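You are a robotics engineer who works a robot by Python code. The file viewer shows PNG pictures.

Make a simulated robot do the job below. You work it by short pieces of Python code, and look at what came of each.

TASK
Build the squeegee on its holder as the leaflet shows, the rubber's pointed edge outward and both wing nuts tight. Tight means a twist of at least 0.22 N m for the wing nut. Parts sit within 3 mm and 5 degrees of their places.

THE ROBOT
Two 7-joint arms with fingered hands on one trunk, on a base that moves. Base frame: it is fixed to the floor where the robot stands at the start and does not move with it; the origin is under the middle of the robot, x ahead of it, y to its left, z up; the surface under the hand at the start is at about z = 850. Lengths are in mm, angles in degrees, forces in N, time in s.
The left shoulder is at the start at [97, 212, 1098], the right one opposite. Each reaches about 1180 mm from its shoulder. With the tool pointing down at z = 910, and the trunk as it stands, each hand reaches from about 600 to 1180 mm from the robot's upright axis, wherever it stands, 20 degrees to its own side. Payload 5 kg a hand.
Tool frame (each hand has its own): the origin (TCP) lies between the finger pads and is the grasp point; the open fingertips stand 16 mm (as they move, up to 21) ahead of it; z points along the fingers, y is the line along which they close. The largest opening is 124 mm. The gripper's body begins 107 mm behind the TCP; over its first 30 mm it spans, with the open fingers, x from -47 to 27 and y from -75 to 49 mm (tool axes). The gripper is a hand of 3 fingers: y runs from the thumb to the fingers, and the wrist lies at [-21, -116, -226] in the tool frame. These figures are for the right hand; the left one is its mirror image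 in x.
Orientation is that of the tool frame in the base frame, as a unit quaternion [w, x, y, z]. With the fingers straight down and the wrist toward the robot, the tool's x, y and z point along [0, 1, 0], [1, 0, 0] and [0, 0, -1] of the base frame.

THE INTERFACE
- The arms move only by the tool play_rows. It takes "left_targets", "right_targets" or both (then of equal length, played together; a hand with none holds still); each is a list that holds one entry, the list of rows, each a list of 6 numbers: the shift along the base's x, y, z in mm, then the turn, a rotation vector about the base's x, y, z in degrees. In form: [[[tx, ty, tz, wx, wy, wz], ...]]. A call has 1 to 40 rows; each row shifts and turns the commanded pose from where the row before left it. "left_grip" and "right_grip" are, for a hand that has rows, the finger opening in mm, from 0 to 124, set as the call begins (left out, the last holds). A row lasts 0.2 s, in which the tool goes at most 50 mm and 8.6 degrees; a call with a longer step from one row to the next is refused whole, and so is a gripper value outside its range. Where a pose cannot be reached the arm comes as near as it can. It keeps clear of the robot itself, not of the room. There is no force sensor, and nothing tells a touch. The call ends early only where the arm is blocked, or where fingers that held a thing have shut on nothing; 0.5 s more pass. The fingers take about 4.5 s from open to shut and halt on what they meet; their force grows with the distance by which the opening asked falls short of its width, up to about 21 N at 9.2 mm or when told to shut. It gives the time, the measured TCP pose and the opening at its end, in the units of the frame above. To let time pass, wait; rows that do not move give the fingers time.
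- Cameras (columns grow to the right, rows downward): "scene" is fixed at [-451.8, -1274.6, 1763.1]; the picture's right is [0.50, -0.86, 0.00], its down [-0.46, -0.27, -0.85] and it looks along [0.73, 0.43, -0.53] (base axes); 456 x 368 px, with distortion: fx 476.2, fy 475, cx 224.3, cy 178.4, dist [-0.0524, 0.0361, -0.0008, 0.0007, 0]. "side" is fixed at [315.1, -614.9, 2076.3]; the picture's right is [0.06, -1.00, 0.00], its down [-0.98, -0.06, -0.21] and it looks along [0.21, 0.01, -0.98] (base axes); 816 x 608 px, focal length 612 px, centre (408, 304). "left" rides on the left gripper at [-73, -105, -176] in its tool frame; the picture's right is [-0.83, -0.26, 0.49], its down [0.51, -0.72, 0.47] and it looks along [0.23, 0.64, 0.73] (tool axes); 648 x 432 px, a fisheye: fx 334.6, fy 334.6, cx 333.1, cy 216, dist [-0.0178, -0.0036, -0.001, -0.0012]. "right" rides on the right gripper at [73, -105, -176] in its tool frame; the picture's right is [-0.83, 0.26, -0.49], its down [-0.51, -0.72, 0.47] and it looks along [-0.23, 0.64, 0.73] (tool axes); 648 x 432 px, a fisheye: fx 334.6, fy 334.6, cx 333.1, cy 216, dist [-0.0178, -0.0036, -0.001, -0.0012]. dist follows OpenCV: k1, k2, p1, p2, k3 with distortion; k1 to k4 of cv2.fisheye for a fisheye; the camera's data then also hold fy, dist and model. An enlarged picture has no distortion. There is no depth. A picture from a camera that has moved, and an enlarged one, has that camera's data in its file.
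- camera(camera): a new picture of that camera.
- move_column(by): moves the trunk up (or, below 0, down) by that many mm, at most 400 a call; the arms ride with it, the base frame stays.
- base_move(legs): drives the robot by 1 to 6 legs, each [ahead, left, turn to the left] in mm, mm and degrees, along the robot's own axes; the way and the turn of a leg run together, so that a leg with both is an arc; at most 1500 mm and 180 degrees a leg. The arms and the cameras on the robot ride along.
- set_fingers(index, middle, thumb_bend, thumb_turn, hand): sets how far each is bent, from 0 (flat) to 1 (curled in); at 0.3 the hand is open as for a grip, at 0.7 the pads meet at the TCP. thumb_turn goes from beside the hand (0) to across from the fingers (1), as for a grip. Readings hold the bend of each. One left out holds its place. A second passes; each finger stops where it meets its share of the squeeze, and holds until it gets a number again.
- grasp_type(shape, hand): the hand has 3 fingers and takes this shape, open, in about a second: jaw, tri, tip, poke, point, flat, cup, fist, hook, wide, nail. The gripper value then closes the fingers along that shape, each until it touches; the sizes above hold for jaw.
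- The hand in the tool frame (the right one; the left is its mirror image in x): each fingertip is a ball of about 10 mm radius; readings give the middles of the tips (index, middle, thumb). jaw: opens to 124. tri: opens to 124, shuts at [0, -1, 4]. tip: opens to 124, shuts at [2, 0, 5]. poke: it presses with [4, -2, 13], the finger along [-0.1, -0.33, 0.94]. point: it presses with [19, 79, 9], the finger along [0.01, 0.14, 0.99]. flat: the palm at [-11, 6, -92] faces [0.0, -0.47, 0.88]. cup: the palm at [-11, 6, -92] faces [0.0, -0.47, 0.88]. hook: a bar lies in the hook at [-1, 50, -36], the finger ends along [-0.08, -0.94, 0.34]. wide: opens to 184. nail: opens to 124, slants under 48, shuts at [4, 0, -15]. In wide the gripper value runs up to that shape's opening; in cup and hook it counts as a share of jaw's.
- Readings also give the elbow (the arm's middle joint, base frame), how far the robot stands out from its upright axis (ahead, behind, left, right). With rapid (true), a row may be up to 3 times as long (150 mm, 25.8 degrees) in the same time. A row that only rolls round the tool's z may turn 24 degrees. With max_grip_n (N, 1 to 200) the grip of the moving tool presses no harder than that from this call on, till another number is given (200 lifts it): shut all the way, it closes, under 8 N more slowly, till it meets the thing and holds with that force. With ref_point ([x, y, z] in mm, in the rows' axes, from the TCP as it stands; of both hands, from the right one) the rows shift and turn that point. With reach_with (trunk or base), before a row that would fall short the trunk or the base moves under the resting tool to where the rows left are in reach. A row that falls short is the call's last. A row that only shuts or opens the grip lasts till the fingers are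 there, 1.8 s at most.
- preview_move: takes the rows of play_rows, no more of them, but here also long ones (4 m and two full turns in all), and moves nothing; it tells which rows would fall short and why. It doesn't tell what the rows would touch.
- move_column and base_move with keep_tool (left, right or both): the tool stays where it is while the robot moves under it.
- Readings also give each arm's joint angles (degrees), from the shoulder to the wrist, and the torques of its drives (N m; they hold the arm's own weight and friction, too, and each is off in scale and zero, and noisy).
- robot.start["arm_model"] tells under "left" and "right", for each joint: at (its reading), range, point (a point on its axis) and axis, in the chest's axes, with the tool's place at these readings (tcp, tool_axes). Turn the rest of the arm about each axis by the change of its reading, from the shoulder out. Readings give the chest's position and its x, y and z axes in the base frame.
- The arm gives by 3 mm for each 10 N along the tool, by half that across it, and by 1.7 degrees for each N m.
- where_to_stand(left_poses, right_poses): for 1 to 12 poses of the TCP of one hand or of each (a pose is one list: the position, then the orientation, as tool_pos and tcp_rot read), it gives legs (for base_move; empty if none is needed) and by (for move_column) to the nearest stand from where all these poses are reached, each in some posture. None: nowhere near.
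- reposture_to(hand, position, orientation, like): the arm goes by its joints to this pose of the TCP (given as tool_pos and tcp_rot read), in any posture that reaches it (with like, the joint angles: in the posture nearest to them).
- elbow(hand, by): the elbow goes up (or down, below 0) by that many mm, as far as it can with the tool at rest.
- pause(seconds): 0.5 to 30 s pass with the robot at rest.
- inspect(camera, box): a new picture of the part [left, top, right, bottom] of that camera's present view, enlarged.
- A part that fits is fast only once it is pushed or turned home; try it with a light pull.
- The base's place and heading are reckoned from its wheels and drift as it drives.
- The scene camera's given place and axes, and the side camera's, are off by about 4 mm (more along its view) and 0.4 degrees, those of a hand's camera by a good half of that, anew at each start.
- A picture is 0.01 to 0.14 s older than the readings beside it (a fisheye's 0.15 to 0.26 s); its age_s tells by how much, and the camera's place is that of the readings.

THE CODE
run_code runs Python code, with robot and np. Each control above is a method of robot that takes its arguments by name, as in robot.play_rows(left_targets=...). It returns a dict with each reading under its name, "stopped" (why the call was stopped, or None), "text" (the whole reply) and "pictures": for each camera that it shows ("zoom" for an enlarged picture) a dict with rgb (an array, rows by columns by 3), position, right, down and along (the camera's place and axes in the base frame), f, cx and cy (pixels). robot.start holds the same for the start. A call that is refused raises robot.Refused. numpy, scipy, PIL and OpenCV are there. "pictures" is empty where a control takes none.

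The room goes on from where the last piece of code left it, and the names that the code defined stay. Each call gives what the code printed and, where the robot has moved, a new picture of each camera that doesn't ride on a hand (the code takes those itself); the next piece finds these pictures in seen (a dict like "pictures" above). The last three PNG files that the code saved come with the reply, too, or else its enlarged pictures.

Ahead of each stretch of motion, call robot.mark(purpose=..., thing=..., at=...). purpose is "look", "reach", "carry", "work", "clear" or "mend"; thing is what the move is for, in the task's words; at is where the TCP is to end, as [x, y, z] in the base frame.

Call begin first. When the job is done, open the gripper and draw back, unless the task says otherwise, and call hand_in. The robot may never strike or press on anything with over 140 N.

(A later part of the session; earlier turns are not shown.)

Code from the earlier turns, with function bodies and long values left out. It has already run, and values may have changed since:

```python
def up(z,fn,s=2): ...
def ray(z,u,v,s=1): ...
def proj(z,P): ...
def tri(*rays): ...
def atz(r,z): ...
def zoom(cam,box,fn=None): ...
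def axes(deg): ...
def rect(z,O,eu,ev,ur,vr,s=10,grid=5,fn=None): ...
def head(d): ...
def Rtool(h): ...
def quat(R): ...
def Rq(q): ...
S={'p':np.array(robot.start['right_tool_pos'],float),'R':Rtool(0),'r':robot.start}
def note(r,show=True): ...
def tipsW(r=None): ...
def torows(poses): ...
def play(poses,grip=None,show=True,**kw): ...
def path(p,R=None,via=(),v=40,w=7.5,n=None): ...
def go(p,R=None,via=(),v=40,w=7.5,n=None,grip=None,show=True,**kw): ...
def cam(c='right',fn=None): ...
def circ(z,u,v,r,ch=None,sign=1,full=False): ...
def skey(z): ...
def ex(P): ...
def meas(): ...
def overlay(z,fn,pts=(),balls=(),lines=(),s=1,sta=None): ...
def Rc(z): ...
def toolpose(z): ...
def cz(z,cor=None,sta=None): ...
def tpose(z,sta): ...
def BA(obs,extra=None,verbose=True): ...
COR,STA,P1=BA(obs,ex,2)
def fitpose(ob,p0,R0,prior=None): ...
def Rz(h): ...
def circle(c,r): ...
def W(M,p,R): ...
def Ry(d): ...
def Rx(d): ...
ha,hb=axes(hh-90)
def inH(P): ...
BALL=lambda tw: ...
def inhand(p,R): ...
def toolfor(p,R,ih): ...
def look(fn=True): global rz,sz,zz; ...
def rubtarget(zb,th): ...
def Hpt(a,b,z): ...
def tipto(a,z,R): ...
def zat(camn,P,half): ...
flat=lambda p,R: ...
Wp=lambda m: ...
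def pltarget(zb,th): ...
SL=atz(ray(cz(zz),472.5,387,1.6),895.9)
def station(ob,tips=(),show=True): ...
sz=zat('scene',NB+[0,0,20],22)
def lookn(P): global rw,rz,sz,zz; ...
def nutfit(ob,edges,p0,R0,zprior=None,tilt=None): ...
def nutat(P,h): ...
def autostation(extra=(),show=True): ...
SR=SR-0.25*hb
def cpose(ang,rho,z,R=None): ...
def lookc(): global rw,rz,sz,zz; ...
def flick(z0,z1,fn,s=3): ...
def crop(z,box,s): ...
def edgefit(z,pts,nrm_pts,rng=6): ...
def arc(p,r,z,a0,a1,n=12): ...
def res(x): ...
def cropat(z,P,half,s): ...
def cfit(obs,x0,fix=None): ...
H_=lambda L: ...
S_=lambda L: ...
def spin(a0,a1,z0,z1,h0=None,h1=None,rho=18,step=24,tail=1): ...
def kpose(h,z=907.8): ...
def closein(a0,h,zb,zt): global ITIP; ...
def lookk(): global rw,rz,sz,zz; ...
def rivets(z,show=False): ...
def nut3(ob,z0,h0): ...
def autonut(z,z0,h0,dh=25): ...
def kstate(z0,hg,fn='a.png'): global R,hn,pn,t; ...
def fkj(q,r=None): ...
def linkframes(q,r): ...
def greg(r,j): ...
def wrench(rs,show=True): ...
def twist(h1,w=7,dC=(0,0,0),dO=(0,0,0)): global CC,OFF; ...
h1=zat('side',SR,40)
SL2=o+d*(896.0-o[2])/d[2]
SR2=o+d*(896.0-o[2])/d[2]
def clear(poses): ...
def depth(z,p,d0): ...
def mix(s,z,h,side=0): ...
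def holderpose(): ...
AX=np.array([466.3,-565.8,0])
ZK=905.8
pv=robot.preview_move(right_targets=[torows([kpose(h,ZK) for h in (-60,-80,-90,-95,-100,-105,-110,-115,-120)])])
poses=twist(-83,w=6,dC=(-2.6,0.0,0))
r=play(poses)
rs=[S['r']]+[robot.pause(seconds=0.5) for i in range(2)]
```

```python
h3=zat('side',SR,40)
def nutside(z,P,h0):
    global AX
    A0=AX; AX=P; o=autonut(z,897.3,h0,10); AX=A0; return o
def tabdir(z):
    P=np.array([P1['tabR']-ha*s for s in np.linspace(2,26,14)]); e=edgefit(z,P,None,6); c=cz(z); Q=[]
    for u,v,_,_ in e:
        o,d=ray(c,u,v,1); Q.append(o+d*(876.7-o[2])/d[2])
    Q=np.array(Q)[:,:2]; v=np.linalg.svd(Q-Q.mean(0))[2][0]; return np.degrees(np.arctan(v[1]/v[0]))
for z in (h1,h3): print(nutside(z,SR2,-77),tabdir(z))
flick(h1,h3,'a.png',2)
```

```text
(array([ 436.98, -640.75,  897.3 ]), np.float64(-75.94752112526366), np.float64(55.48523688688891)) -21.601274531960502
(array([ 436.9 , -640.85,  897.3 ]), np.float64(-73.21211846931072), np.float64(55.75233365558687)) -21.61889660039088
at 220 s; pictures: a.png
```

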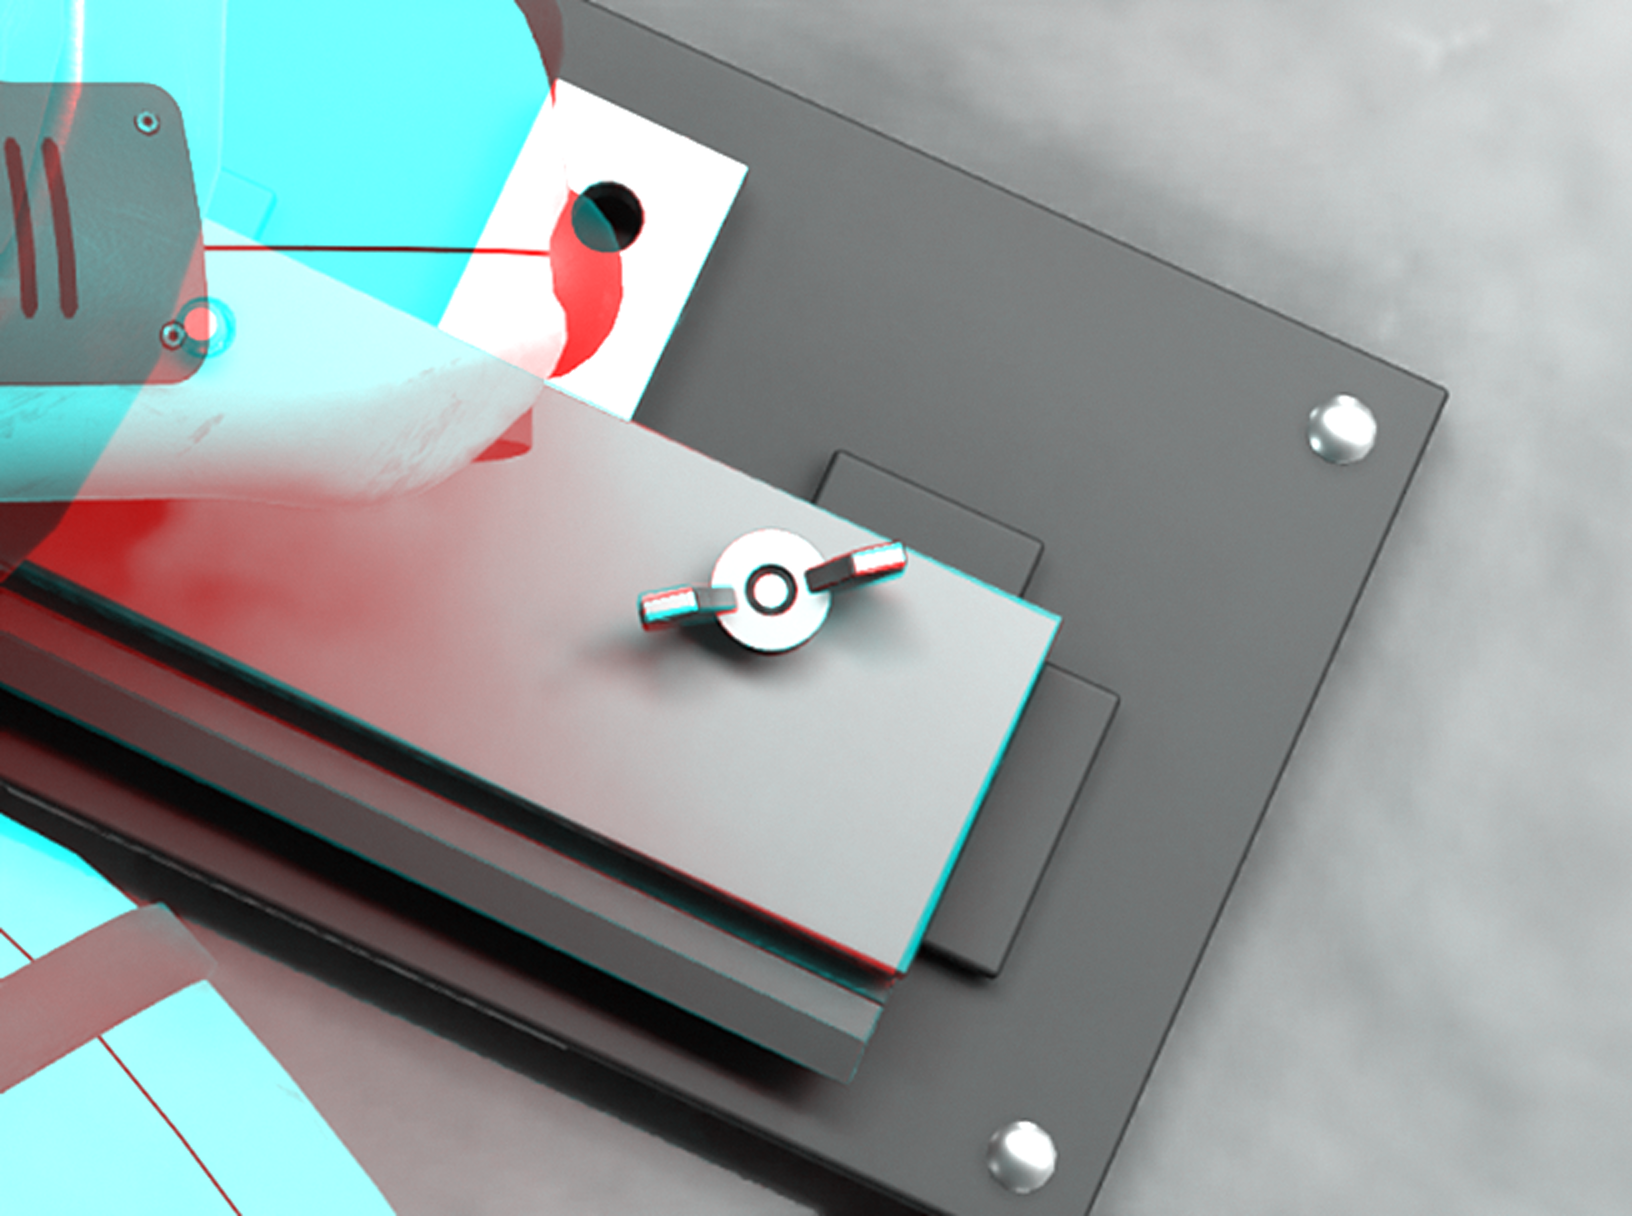

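```python
poses=twist(-57.5,w=8.5,dC=(3.8,0,0))[:-1]
p1=kpose(-53,ZK+2); poses.append(p1)
poses+=[(p1[0]+[0,0,8],Rtool(-51.5)),(p1[0]+[-.5,-1.5,19],Rtool(-50))]
robot.mark(purpose='clear',thing='wing nut on the left stud',at=[float(x) for x in poses[-1][0]])
r=play(poses,grip=21,max_grip_n=200)
OFF=np.array([1.1,2.1,-2.8]); AX=np.array([437.0,-640.7,0.]); CC=np.array([0.8,-0.4,0.])
pe,Re=kpose(-37,907.3)
robot.mark(purpose='reach',thing='wing nut on the right stud',at=[float(x) for x in pe])
p0=S['p'].copy()
def mix(s,z,h): 
    p=p0+(pe-p0)*s; p[2]=z; return (p,Rtool(h))
poses=[mix(.04,935,-49),mix(.22,938,-46.5),mix(.52,938.5,-43),mix(.8,936,-39.5),mix(.97,930,-37.5),mix(1,922,-37),mix(1,914,-37),(pe,Re),(pe,Re)]
r=play(poses); wrench([r])
lookk(); kstate(897.3,-73); up(sz,'b.png',3); up(rw,'c.png',2)
```

```text
t 221.5 stop None pos [ 462.6 -569.4  928.6] d [-0.18 -0.1  -0.65] head -50.12 dR [ 0.11  0.04 -0.12] gap 20.3
  tips [[1.5, 21.2, 4.9], [-12.5, -4.3, -57.4], [0.0, -22.6, 3.9]] bend [0.62, 0.93, 0.63, 1.0]
  q [-14.0, 64.9, 48.0, 136.3, 42.5, -93.2, 71.3] tau [4.42, 21.43, 16.53, 3.28, -1.3, 0.56, 0.34] chest [61.6, -0.6, 1212.6] elbow [-29.2, -654.2, 1056.4]
t 223.6 stop None pos [ 436.1 -641.6  908.1] d [ 0.36  2.08 -2.  ] head -37.02 dR [ 0.05  0.15 -0.02] gap 20.2
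  tips [[2.2, 20.0, 4.8], [-12.5, -4.3, -57.4], [0.0, -22.6, 3.9]] bend [0.62, 0.93, 0.63, 1.0]
  q [-18.0, 54.6, 56.6, 129.3, 47.8, -79.8, 44.0] tau [0.7, 20.45, 17.3, 3.14, -0.99, 0.85, 0.39] chest [61.8, -0.5, 1212.7] elbow [-96.6, -617.9, 1017.7]
res [-0.32 -1.09 -0.37 -0.82 -0.26 -0.19  0.13] sd [0. 0. 0. 0. 0. 0. 0.] 
F world [ 0.4 -1.1 -1.6] tool [-0.7  1.   1.6] cw torque 0.209 +- 0.084
riv ['rivBL', 'rivFR'] true-cmd [ 1.42  2.96 -2.06] hand -36.89 (cmd -37.00) nut [ 436.64 -640.    897.3 ] wing -73.4 lead 36.5 q 40 nut in tool [ 0.26 -0.82 10.74]
  tips in nut [[15.6, 14.0, 5.9], [-17.3, -13.2, 6.9]]
at 224 s; pictures: scene, side, a.png, b.png, c.png
```

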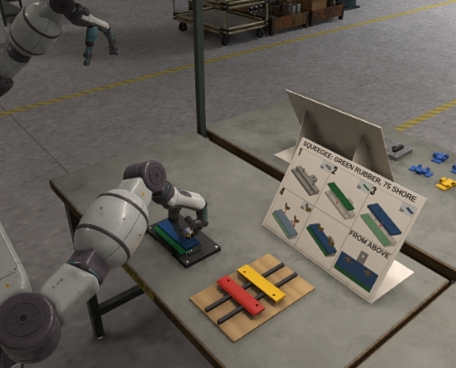

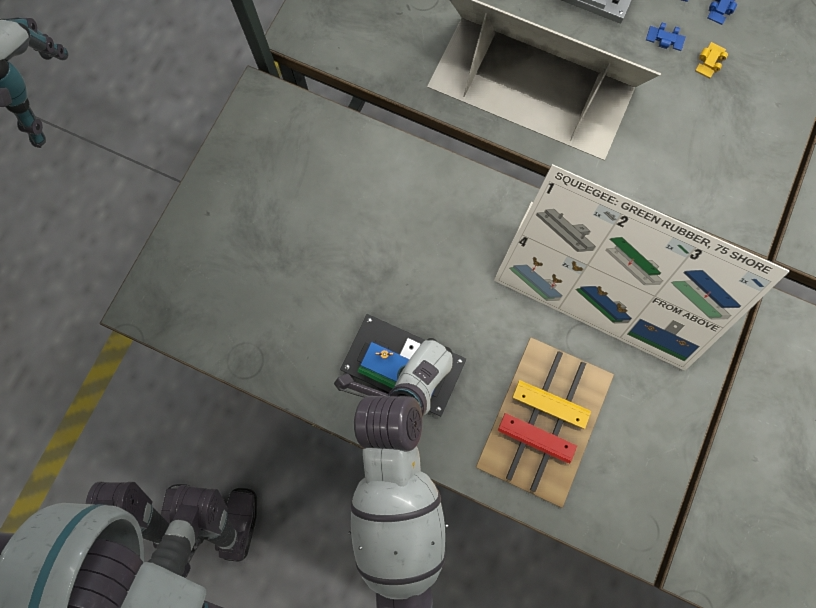

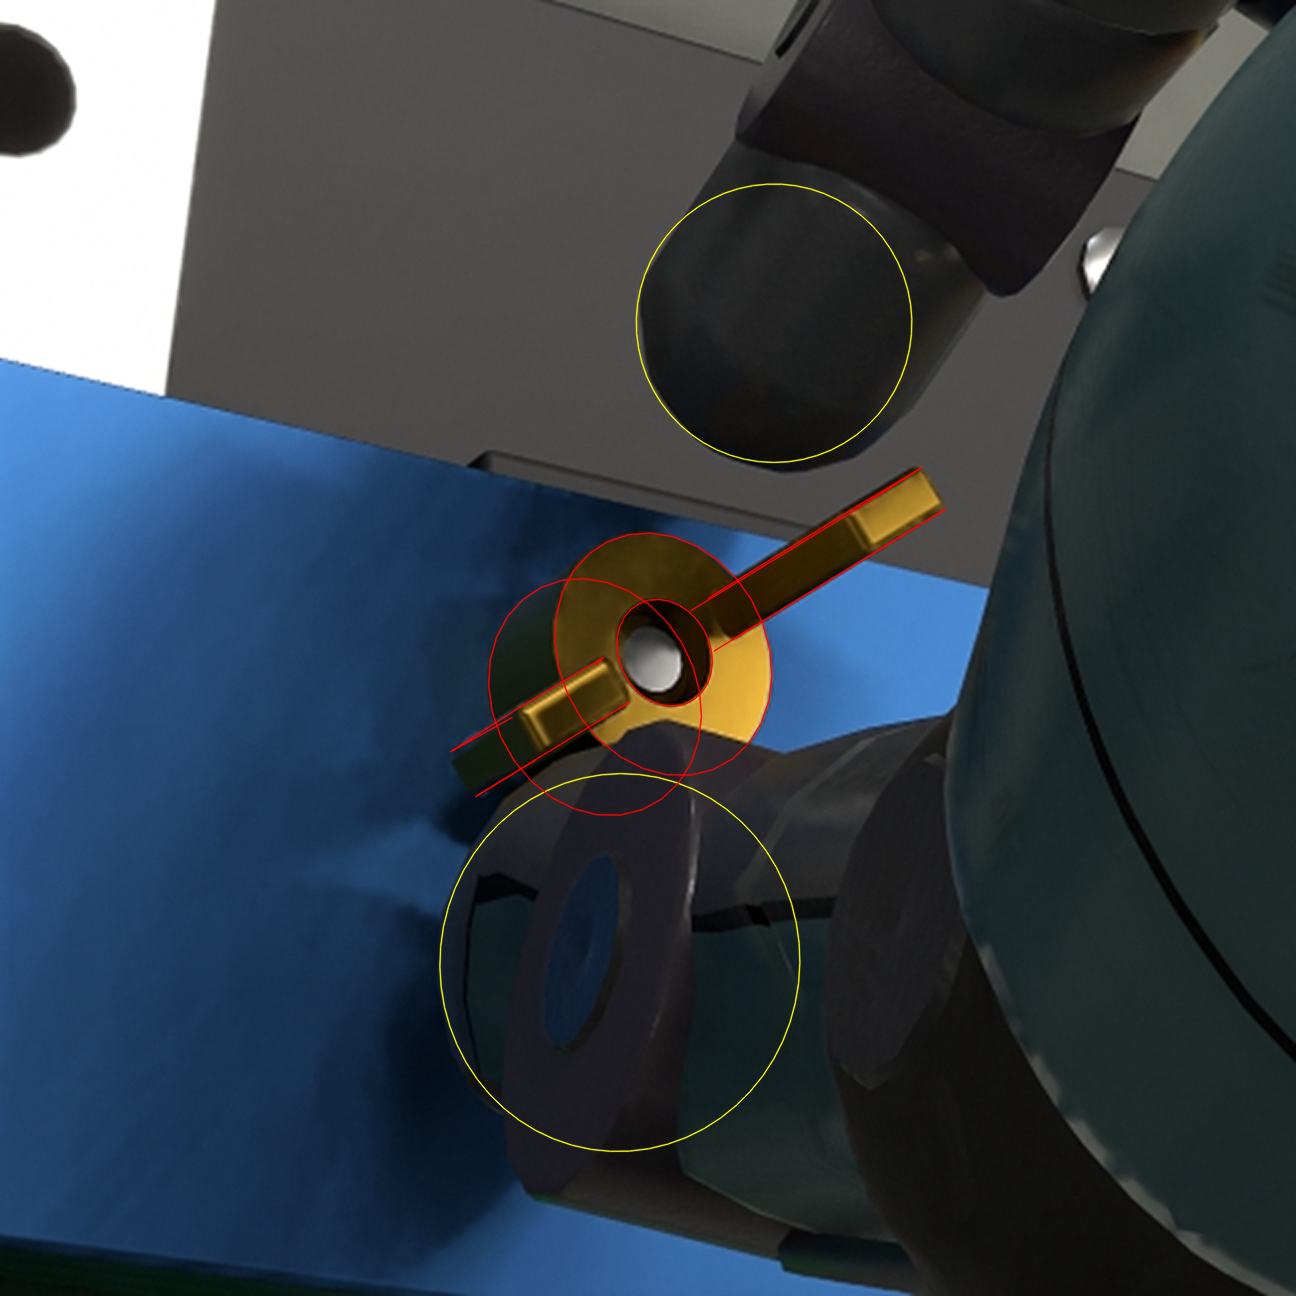

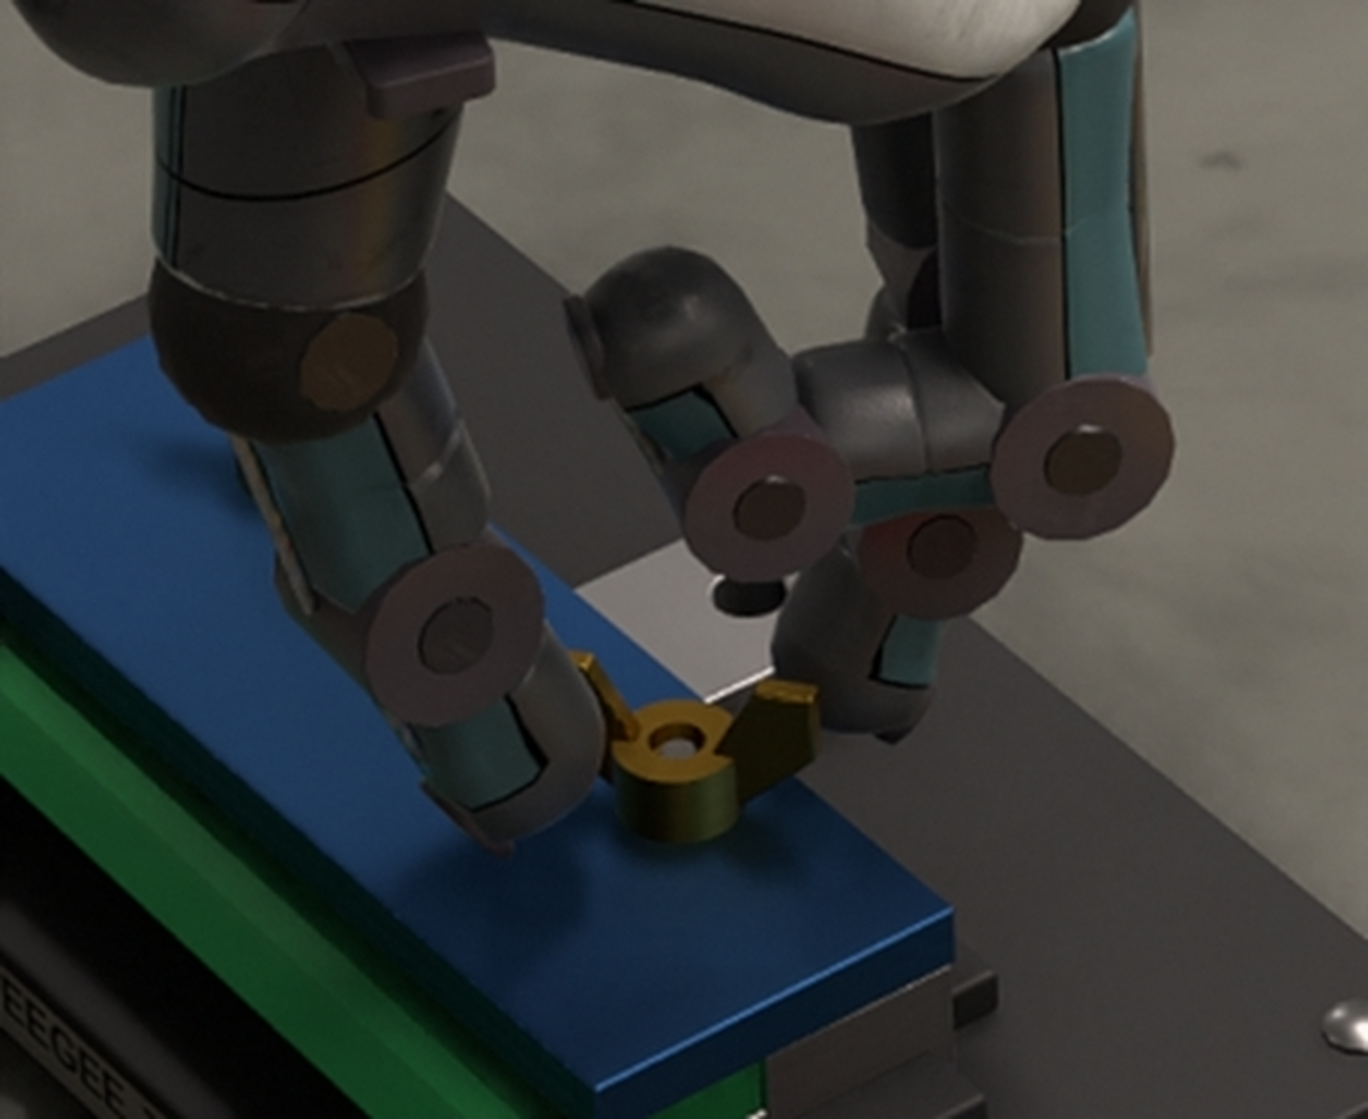

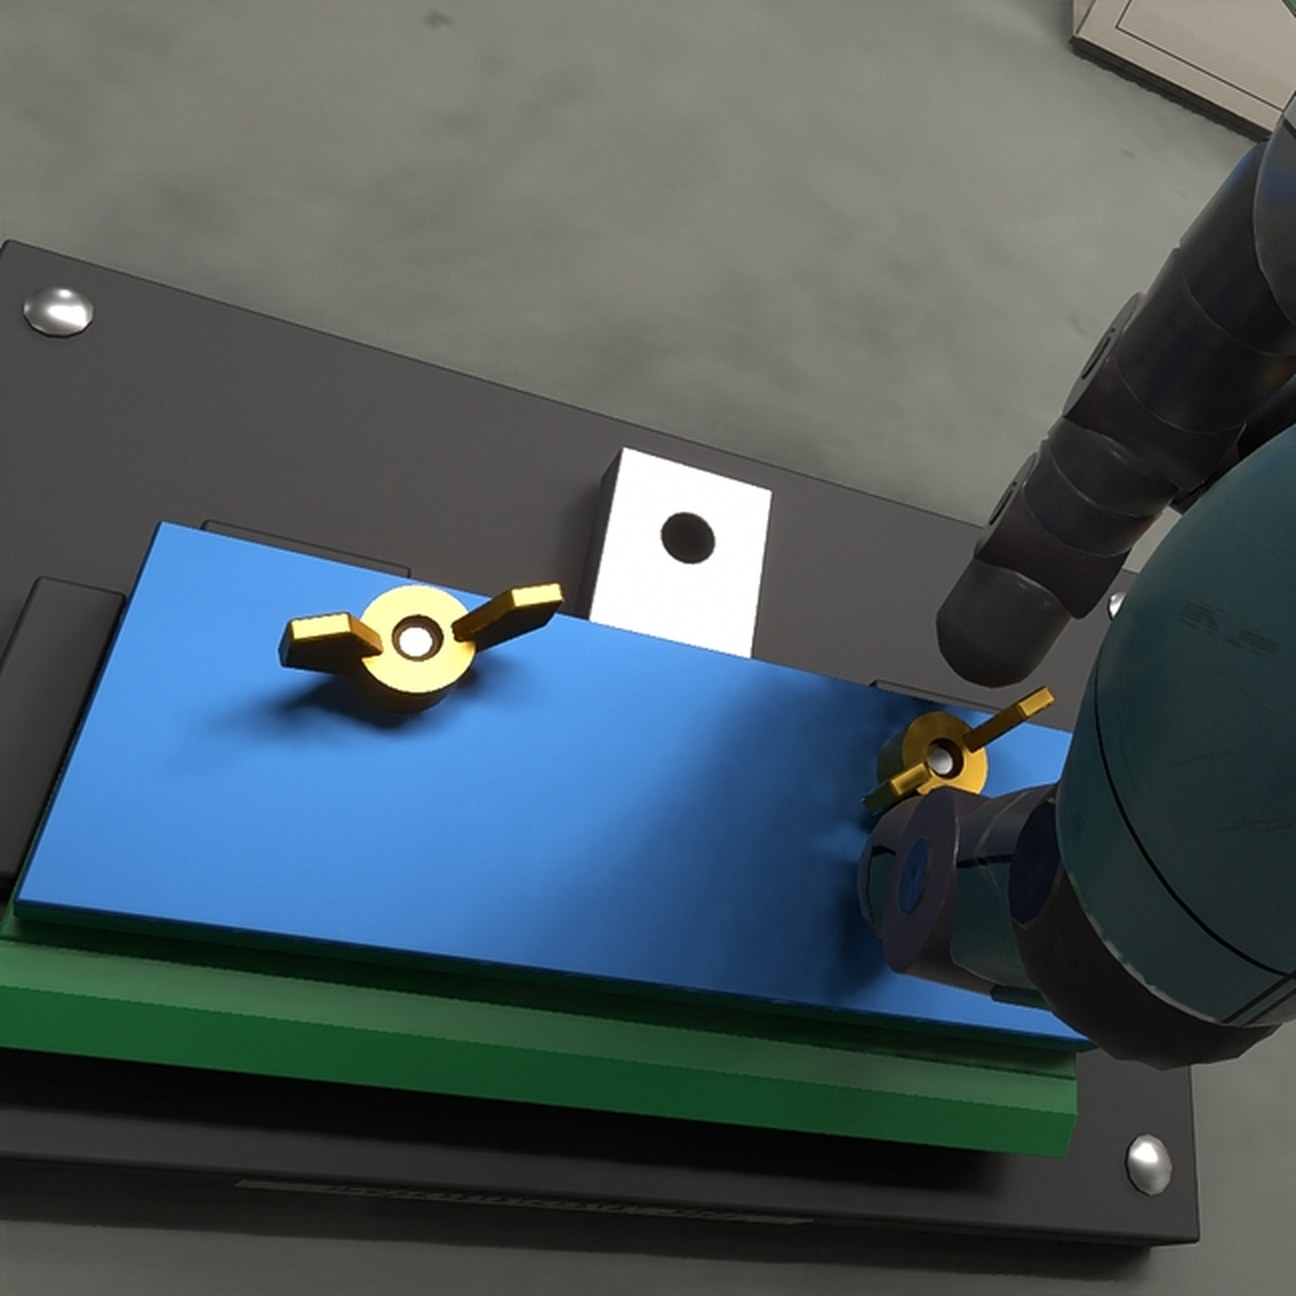

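```python
rs0=[S['r']]+[robot.pause(seconds=0.5) for i in range(5)]; wrench(rs0); print([x['right_joint torques'][4:] for x in rs0])
zl=zat('side',SL,40); print(nutside(zl,SL2,-88),tabdir(h3)); up(zl,'a.png',2)
```

```text
res [-0.24 -0.26 -0.61 -0.02 -0.02 -0.06  0.02] sd [0.25 0.8  0.61 0.71 0.12 0.08 0.08] 
F world [ 0.2 -0.2 -0.8] tool [-0.   0.3  0.8] cw torque 0.031 +- 0.036
[[-0.99, 0.85, 0.39], [-0.72, 1.03, 0.17], [-0.73, 1.08, 0.3], [-0.64, 1.07, 0.28], [-0.8, 0.91, 0.19], [-0.66, 0.95, 0.32]]
(array([ 466.24, -566.64,  897.3 ]), np.float64(-87.26843639969712), np.float64(56.05991719718403)) -21.61889660039088
at 226 s; pictures: scene, side, a.png
```

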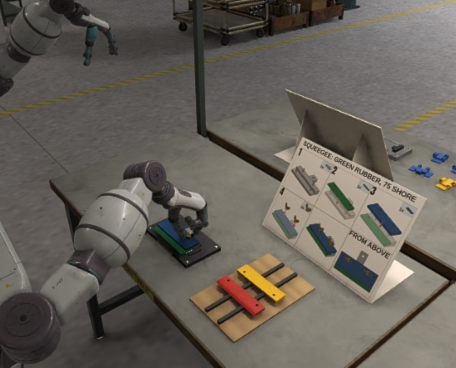

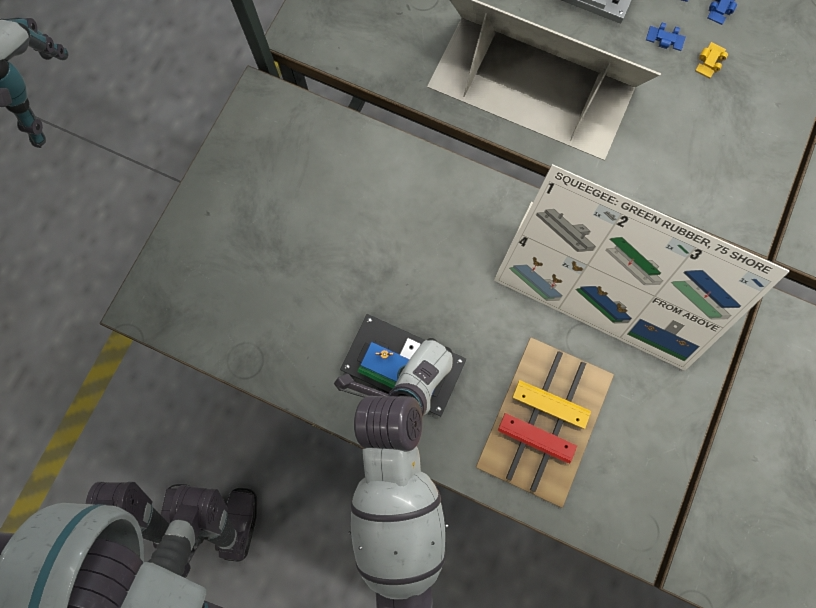

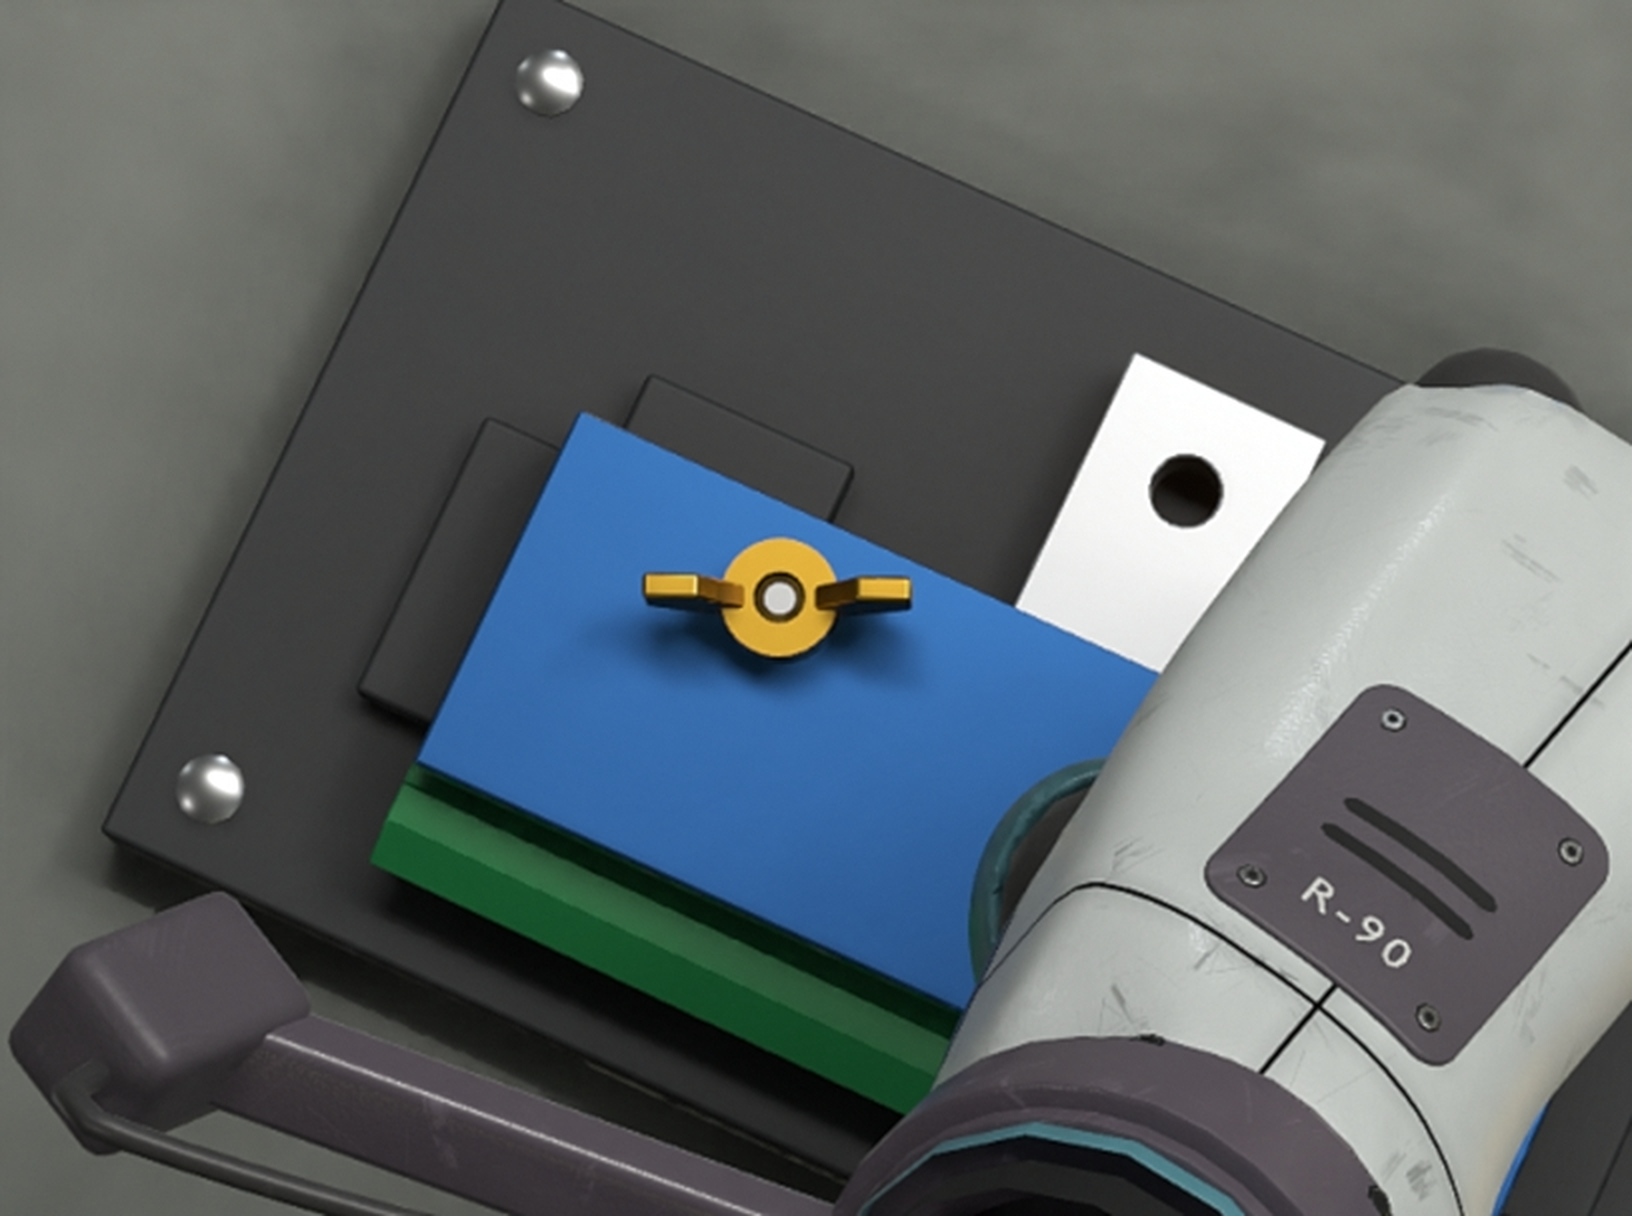

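```python
AX=np.array([436.9,-640.8,0.]); OFF=np.array([1.7,2.1,-2.2]); CC=np.array([1.1,-0.3,0]); ZK=905.8
poses=[kpose(h,z) for h,z in [(-37,906.6),(-37.3,ZK),(-38,ZK),(-39,ZK),(-41,ZK)]]
S0=(S['p'].copy(),S['R']); S['R']=poses[-1][1]
poses+=twist(-75,w=6,dC=(-4.2,0.4,0),dO=(0.7,-0.1,-0.2)); S['p'],S['R']=S0
robot.mark(purpose='work',thing='wing nut on the right stud',at=[float(x) for x in poses[-1][0]])
r=play(poses,grip=0,max_grip_n=8)
rs=[S['r']]+[robot.pause(seconds=0.5) for i in range(3)]; wrench(rs); print([x['right_joint torques'][6] for x in rs])
lookk(); kstate(897.3,-80); up(sz,'b.png',3); up(rw,'c.png',2)
```

```text
t 228.8 stop None pos [ 439.9 -642.3  906.2] d [ 2.43 -0.4  -2.  ] head -74.26 dR [-0.2  -0.26  0.74] gap 10.4
  tips [[4.5, 13.0, 4.9], [-12.5, -1.6, -69.7], [-10.1, -15.2, 1.7]] bend [0.68, 1.0, 0.66, 1.0]
  q [-10.9, 62.4, 45.1, 130.5, 36.2, -103.1, 84.7] tau [3.88, 22.34, 16.83, 3.93, -1.09, -1.43, 0.36] chest [62.5, -1.2, 1211.6] elbow [-31.5, -644.8, 1035.4]
res [-1.99 -1.4  -0.51 -0.31  0.11 -1.48  0.07] sd [0.44 0.51 0.17 0.37 0.08 0.12 0.07] 
F world [-5.1 -0.   0.2] tool [-4.9 -1.4 -0.2] cw torque 0.399 +- 0.044
[0.36, 0.4, 0.35, 0.21]
riv ['rivBR'] true-cmd [ 2.4  2.  -2.4] hand -75.00 (cmd -75.00) nut [ 436.48 -639.46  897.3 ] wing -82.5 lead 7.5 q 28 nut in tool [-3.16 -1.31  8.5 ]
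  tips in nut [[13.2, 9.5, 3.6], [-12.9, -8.7, 6.8]]
at 230 s; pictures: scene, side, a.png, b.png, c.png
```

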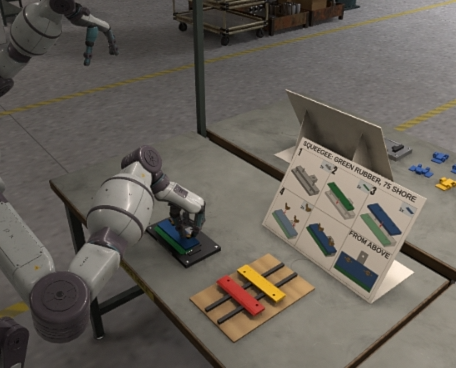

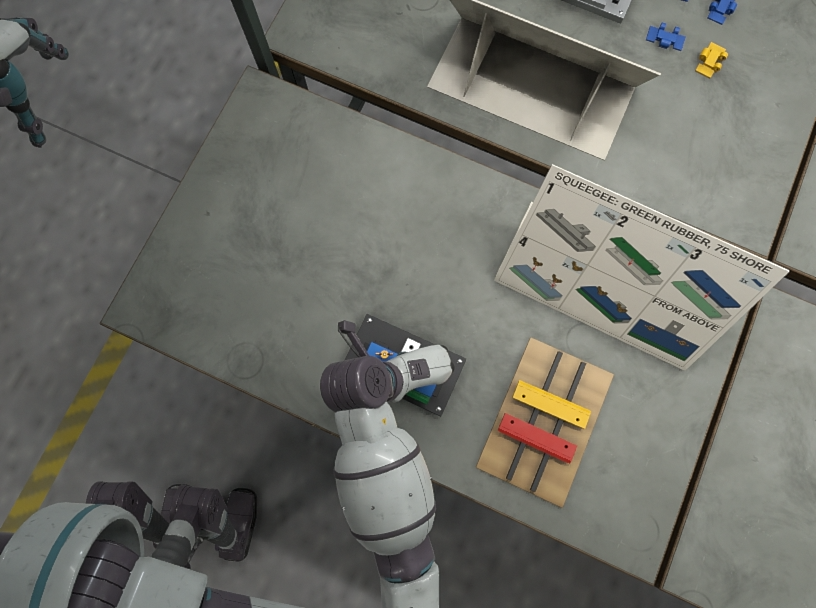

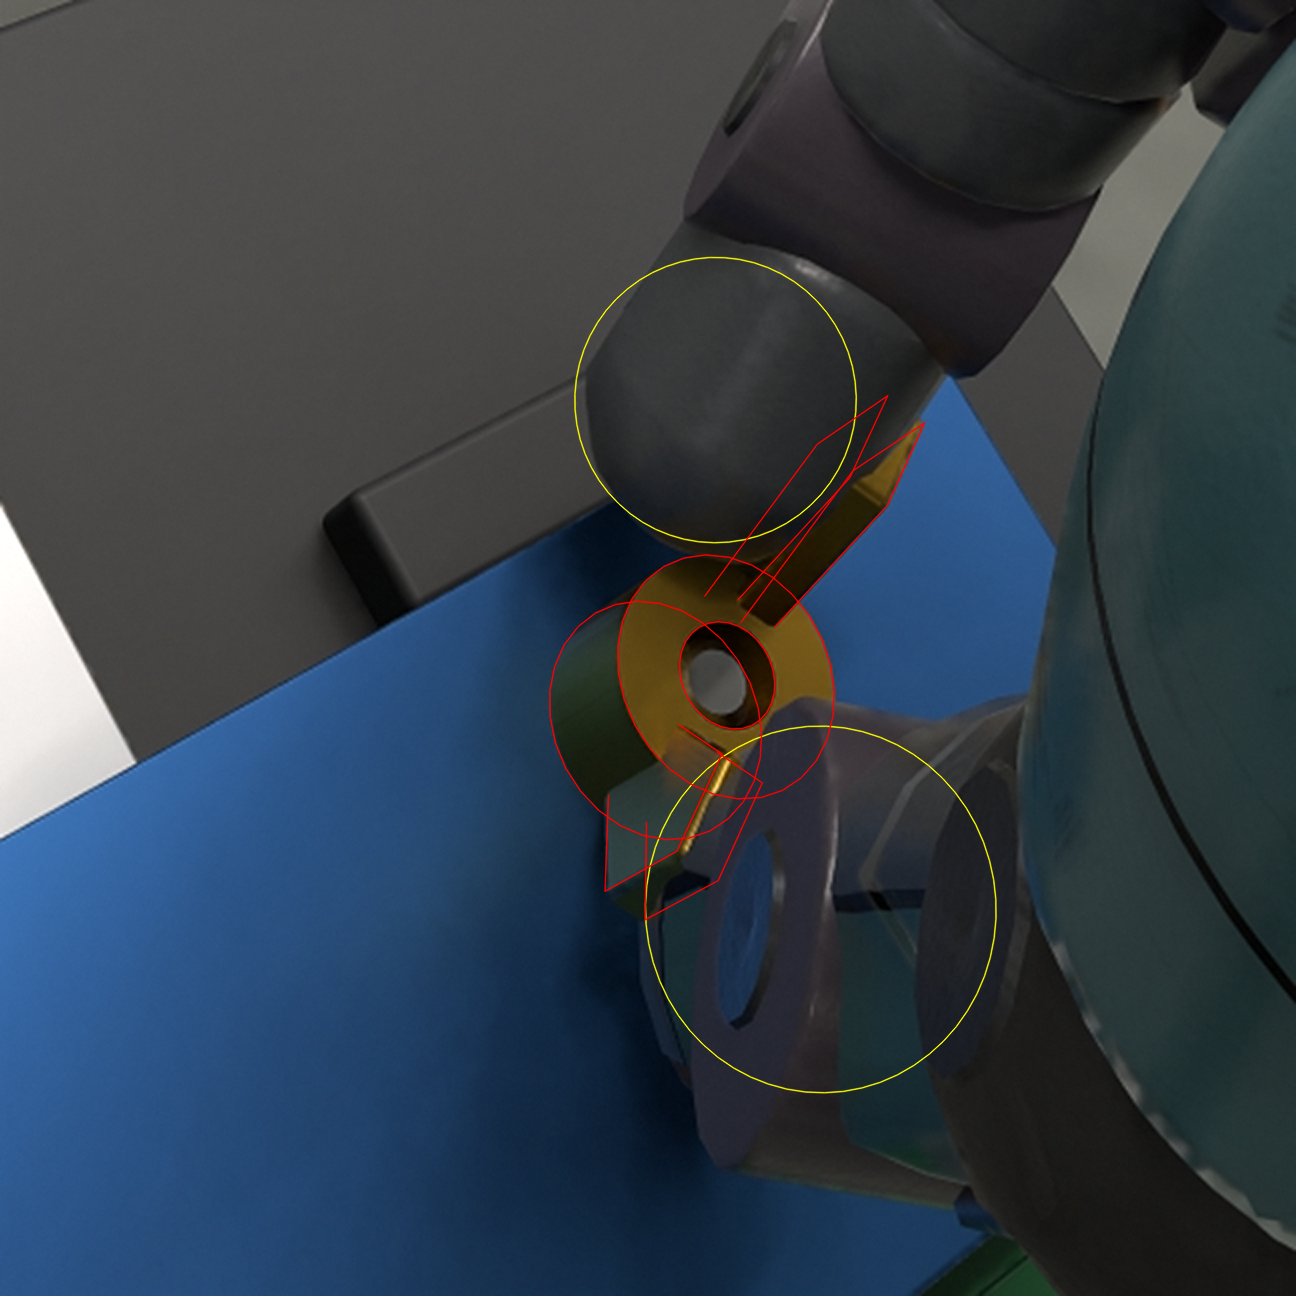

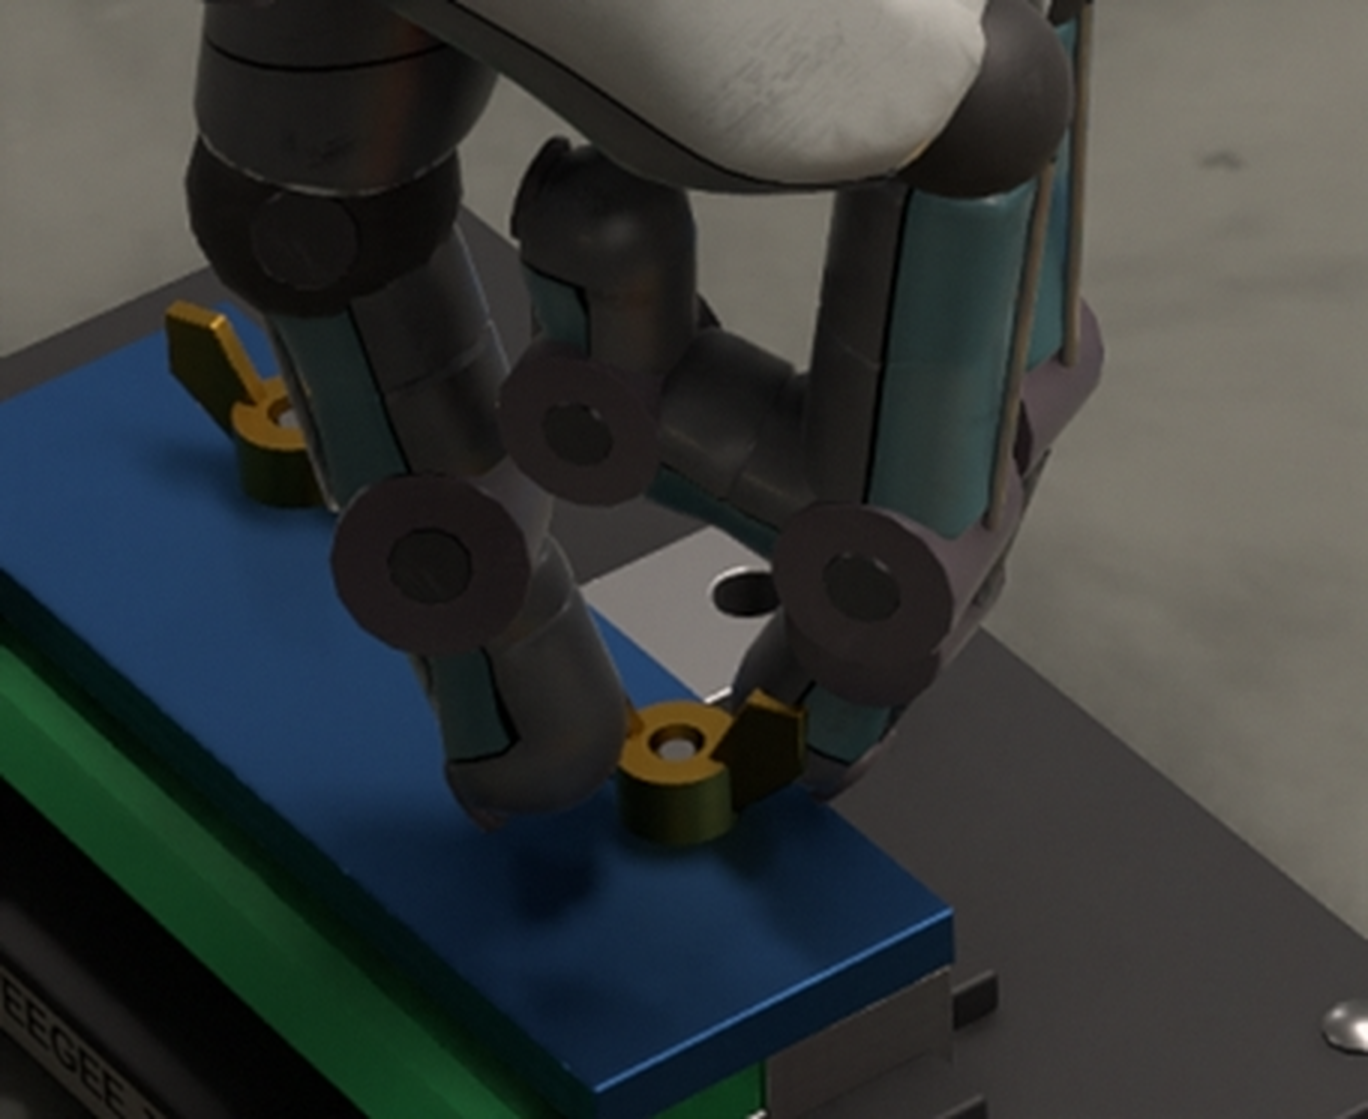

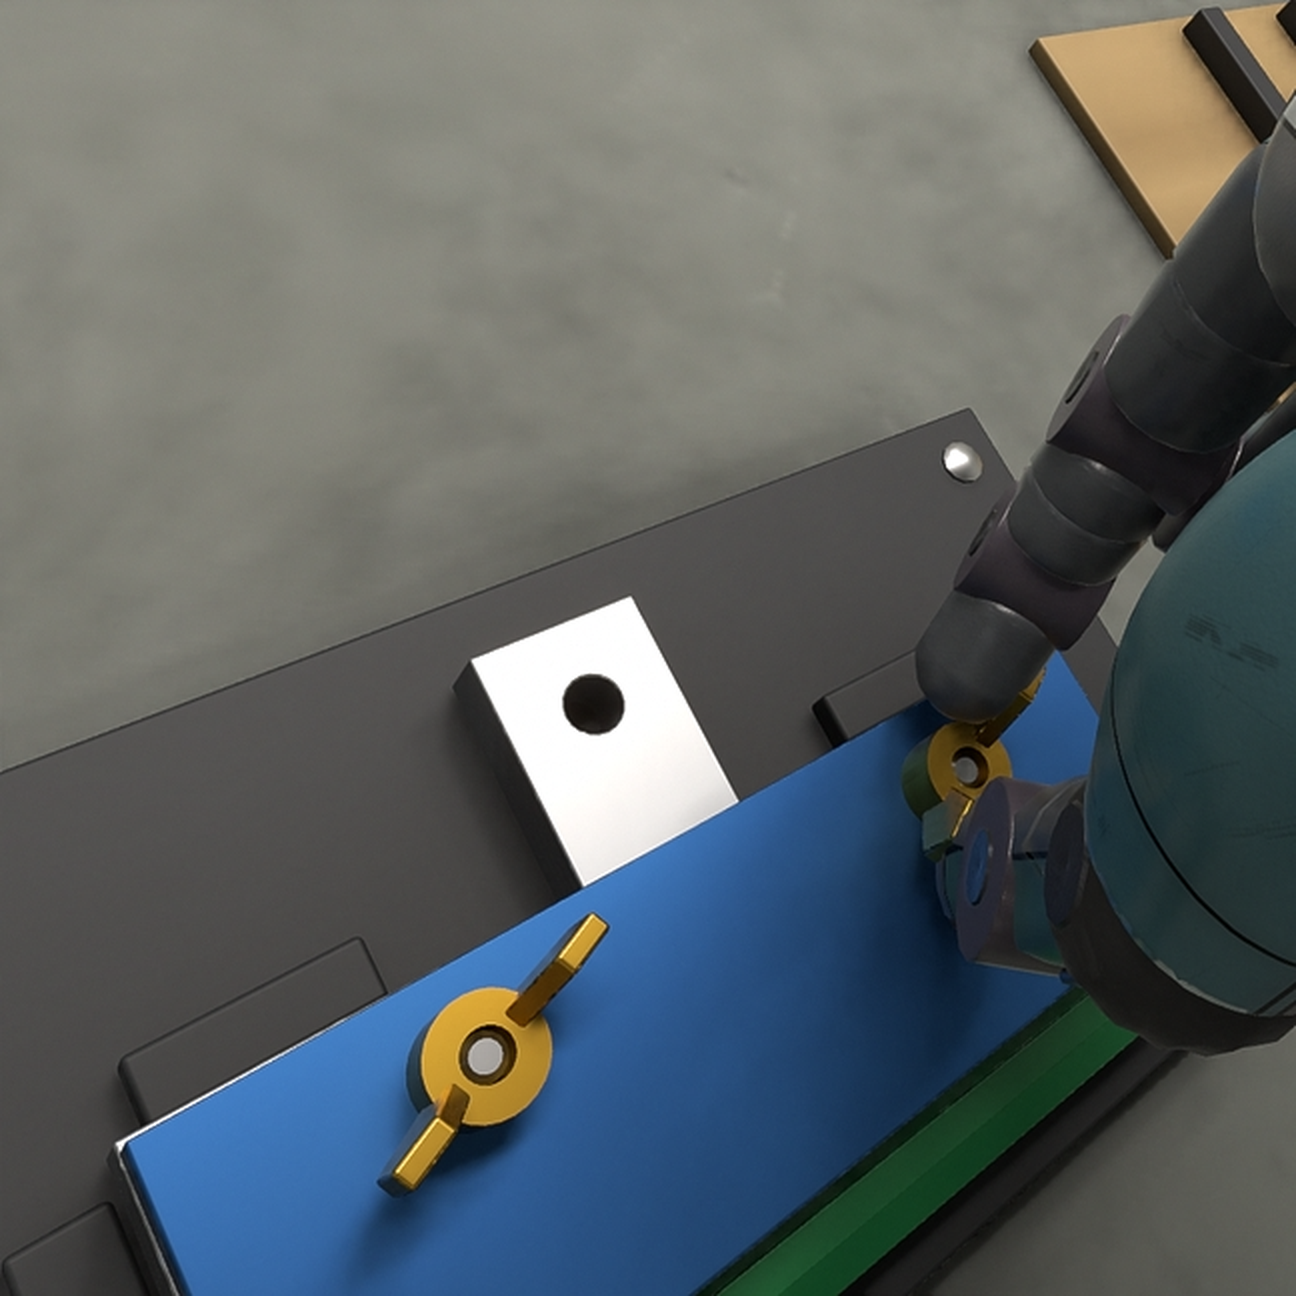

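```python
CC0,OFF0=CC.copy(),OFF.copy(); Sp,SR_=S['p'].copy(),S['R'].copy()
poses=twist(-49.5,w=8.5,dC=(3.0,0,0))[:-1]; p1=kpose(-45,ZK+2)
poses+=[p1,(p1[0]+[0,0,8],p1[1]),(p1[0]+[0,0,21],p1[1])]
END=np.array([345,-690,1060.])
# flowing continuation
S['p'],S['R']=poses[-1][0].copy(),poses[-1][1]
C=np.array([S['p'],S['p']+[0,0,85],END])
ts=np.linspace(0,1,201);B=np.array([(1-t)**2*C[0]+2*t*(1-t)*C[1]+t*t*C[2] for t in ts]);L=np.r_[0,np.cumsum(np.linalg.norm(np.diff(B,axis=0),axis=1))]
sp=np.array([19,26,30,30,28,22,14,6.]);sp/=sp.sum()
for s in np.cumsum(sp):
    poses.append((np.array([np.interp(s*L[-1],L,B[:,k]) for k in range(3)]),p1[1]))
S['p'],S['R']=Sp,SR_
rows=torows(poses); print(np.round(rows,1))
pv=robot.preview_move(right_targets=[rows]); print(pv['text'][:400])
```

```text
[[ -1.1   0.    0.    0.    0.    8.5]
 [ -1.   -0.3   0.    0.    0.    8.5]
 [ -0.9  -0.5   0.    0.    0.    8.5]
 [ -0.    0.    2.    0.    0.    4.5]
 [  0.    0.    8.    0.    0.    0. ]
 [  0.    0.   13.    0.    0.    0. ]
 [ -1.2  -0.6  18.9   0.    0.    0. ]
 [ -5.7  -3.   25.1   0.    0.    0. ]
 [-12.5  -6.6  26.3   0.    0.    0. ]
 [-17.7  -9.4  22.2   0.    0.    0. ]
 [-19.7 -10.4  16.9   0.    0.    0. ]
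 [-16.8  -8.9  11.    0.    0.    0. ]
 [-11.1  -5.9   6.1   0.    0.    0. ]
 [ -4.8  -2.6   2.4   0.    0.    0. ]]
every row is in reach
right fingertips at the last pose, as now bent (base frame): [[358.0, -696.0, 1053.0], [336.0, -697.0, 1128.0], [327.0, -685.0, 1056.0]]
at 230 s; pictures: scene, side
```

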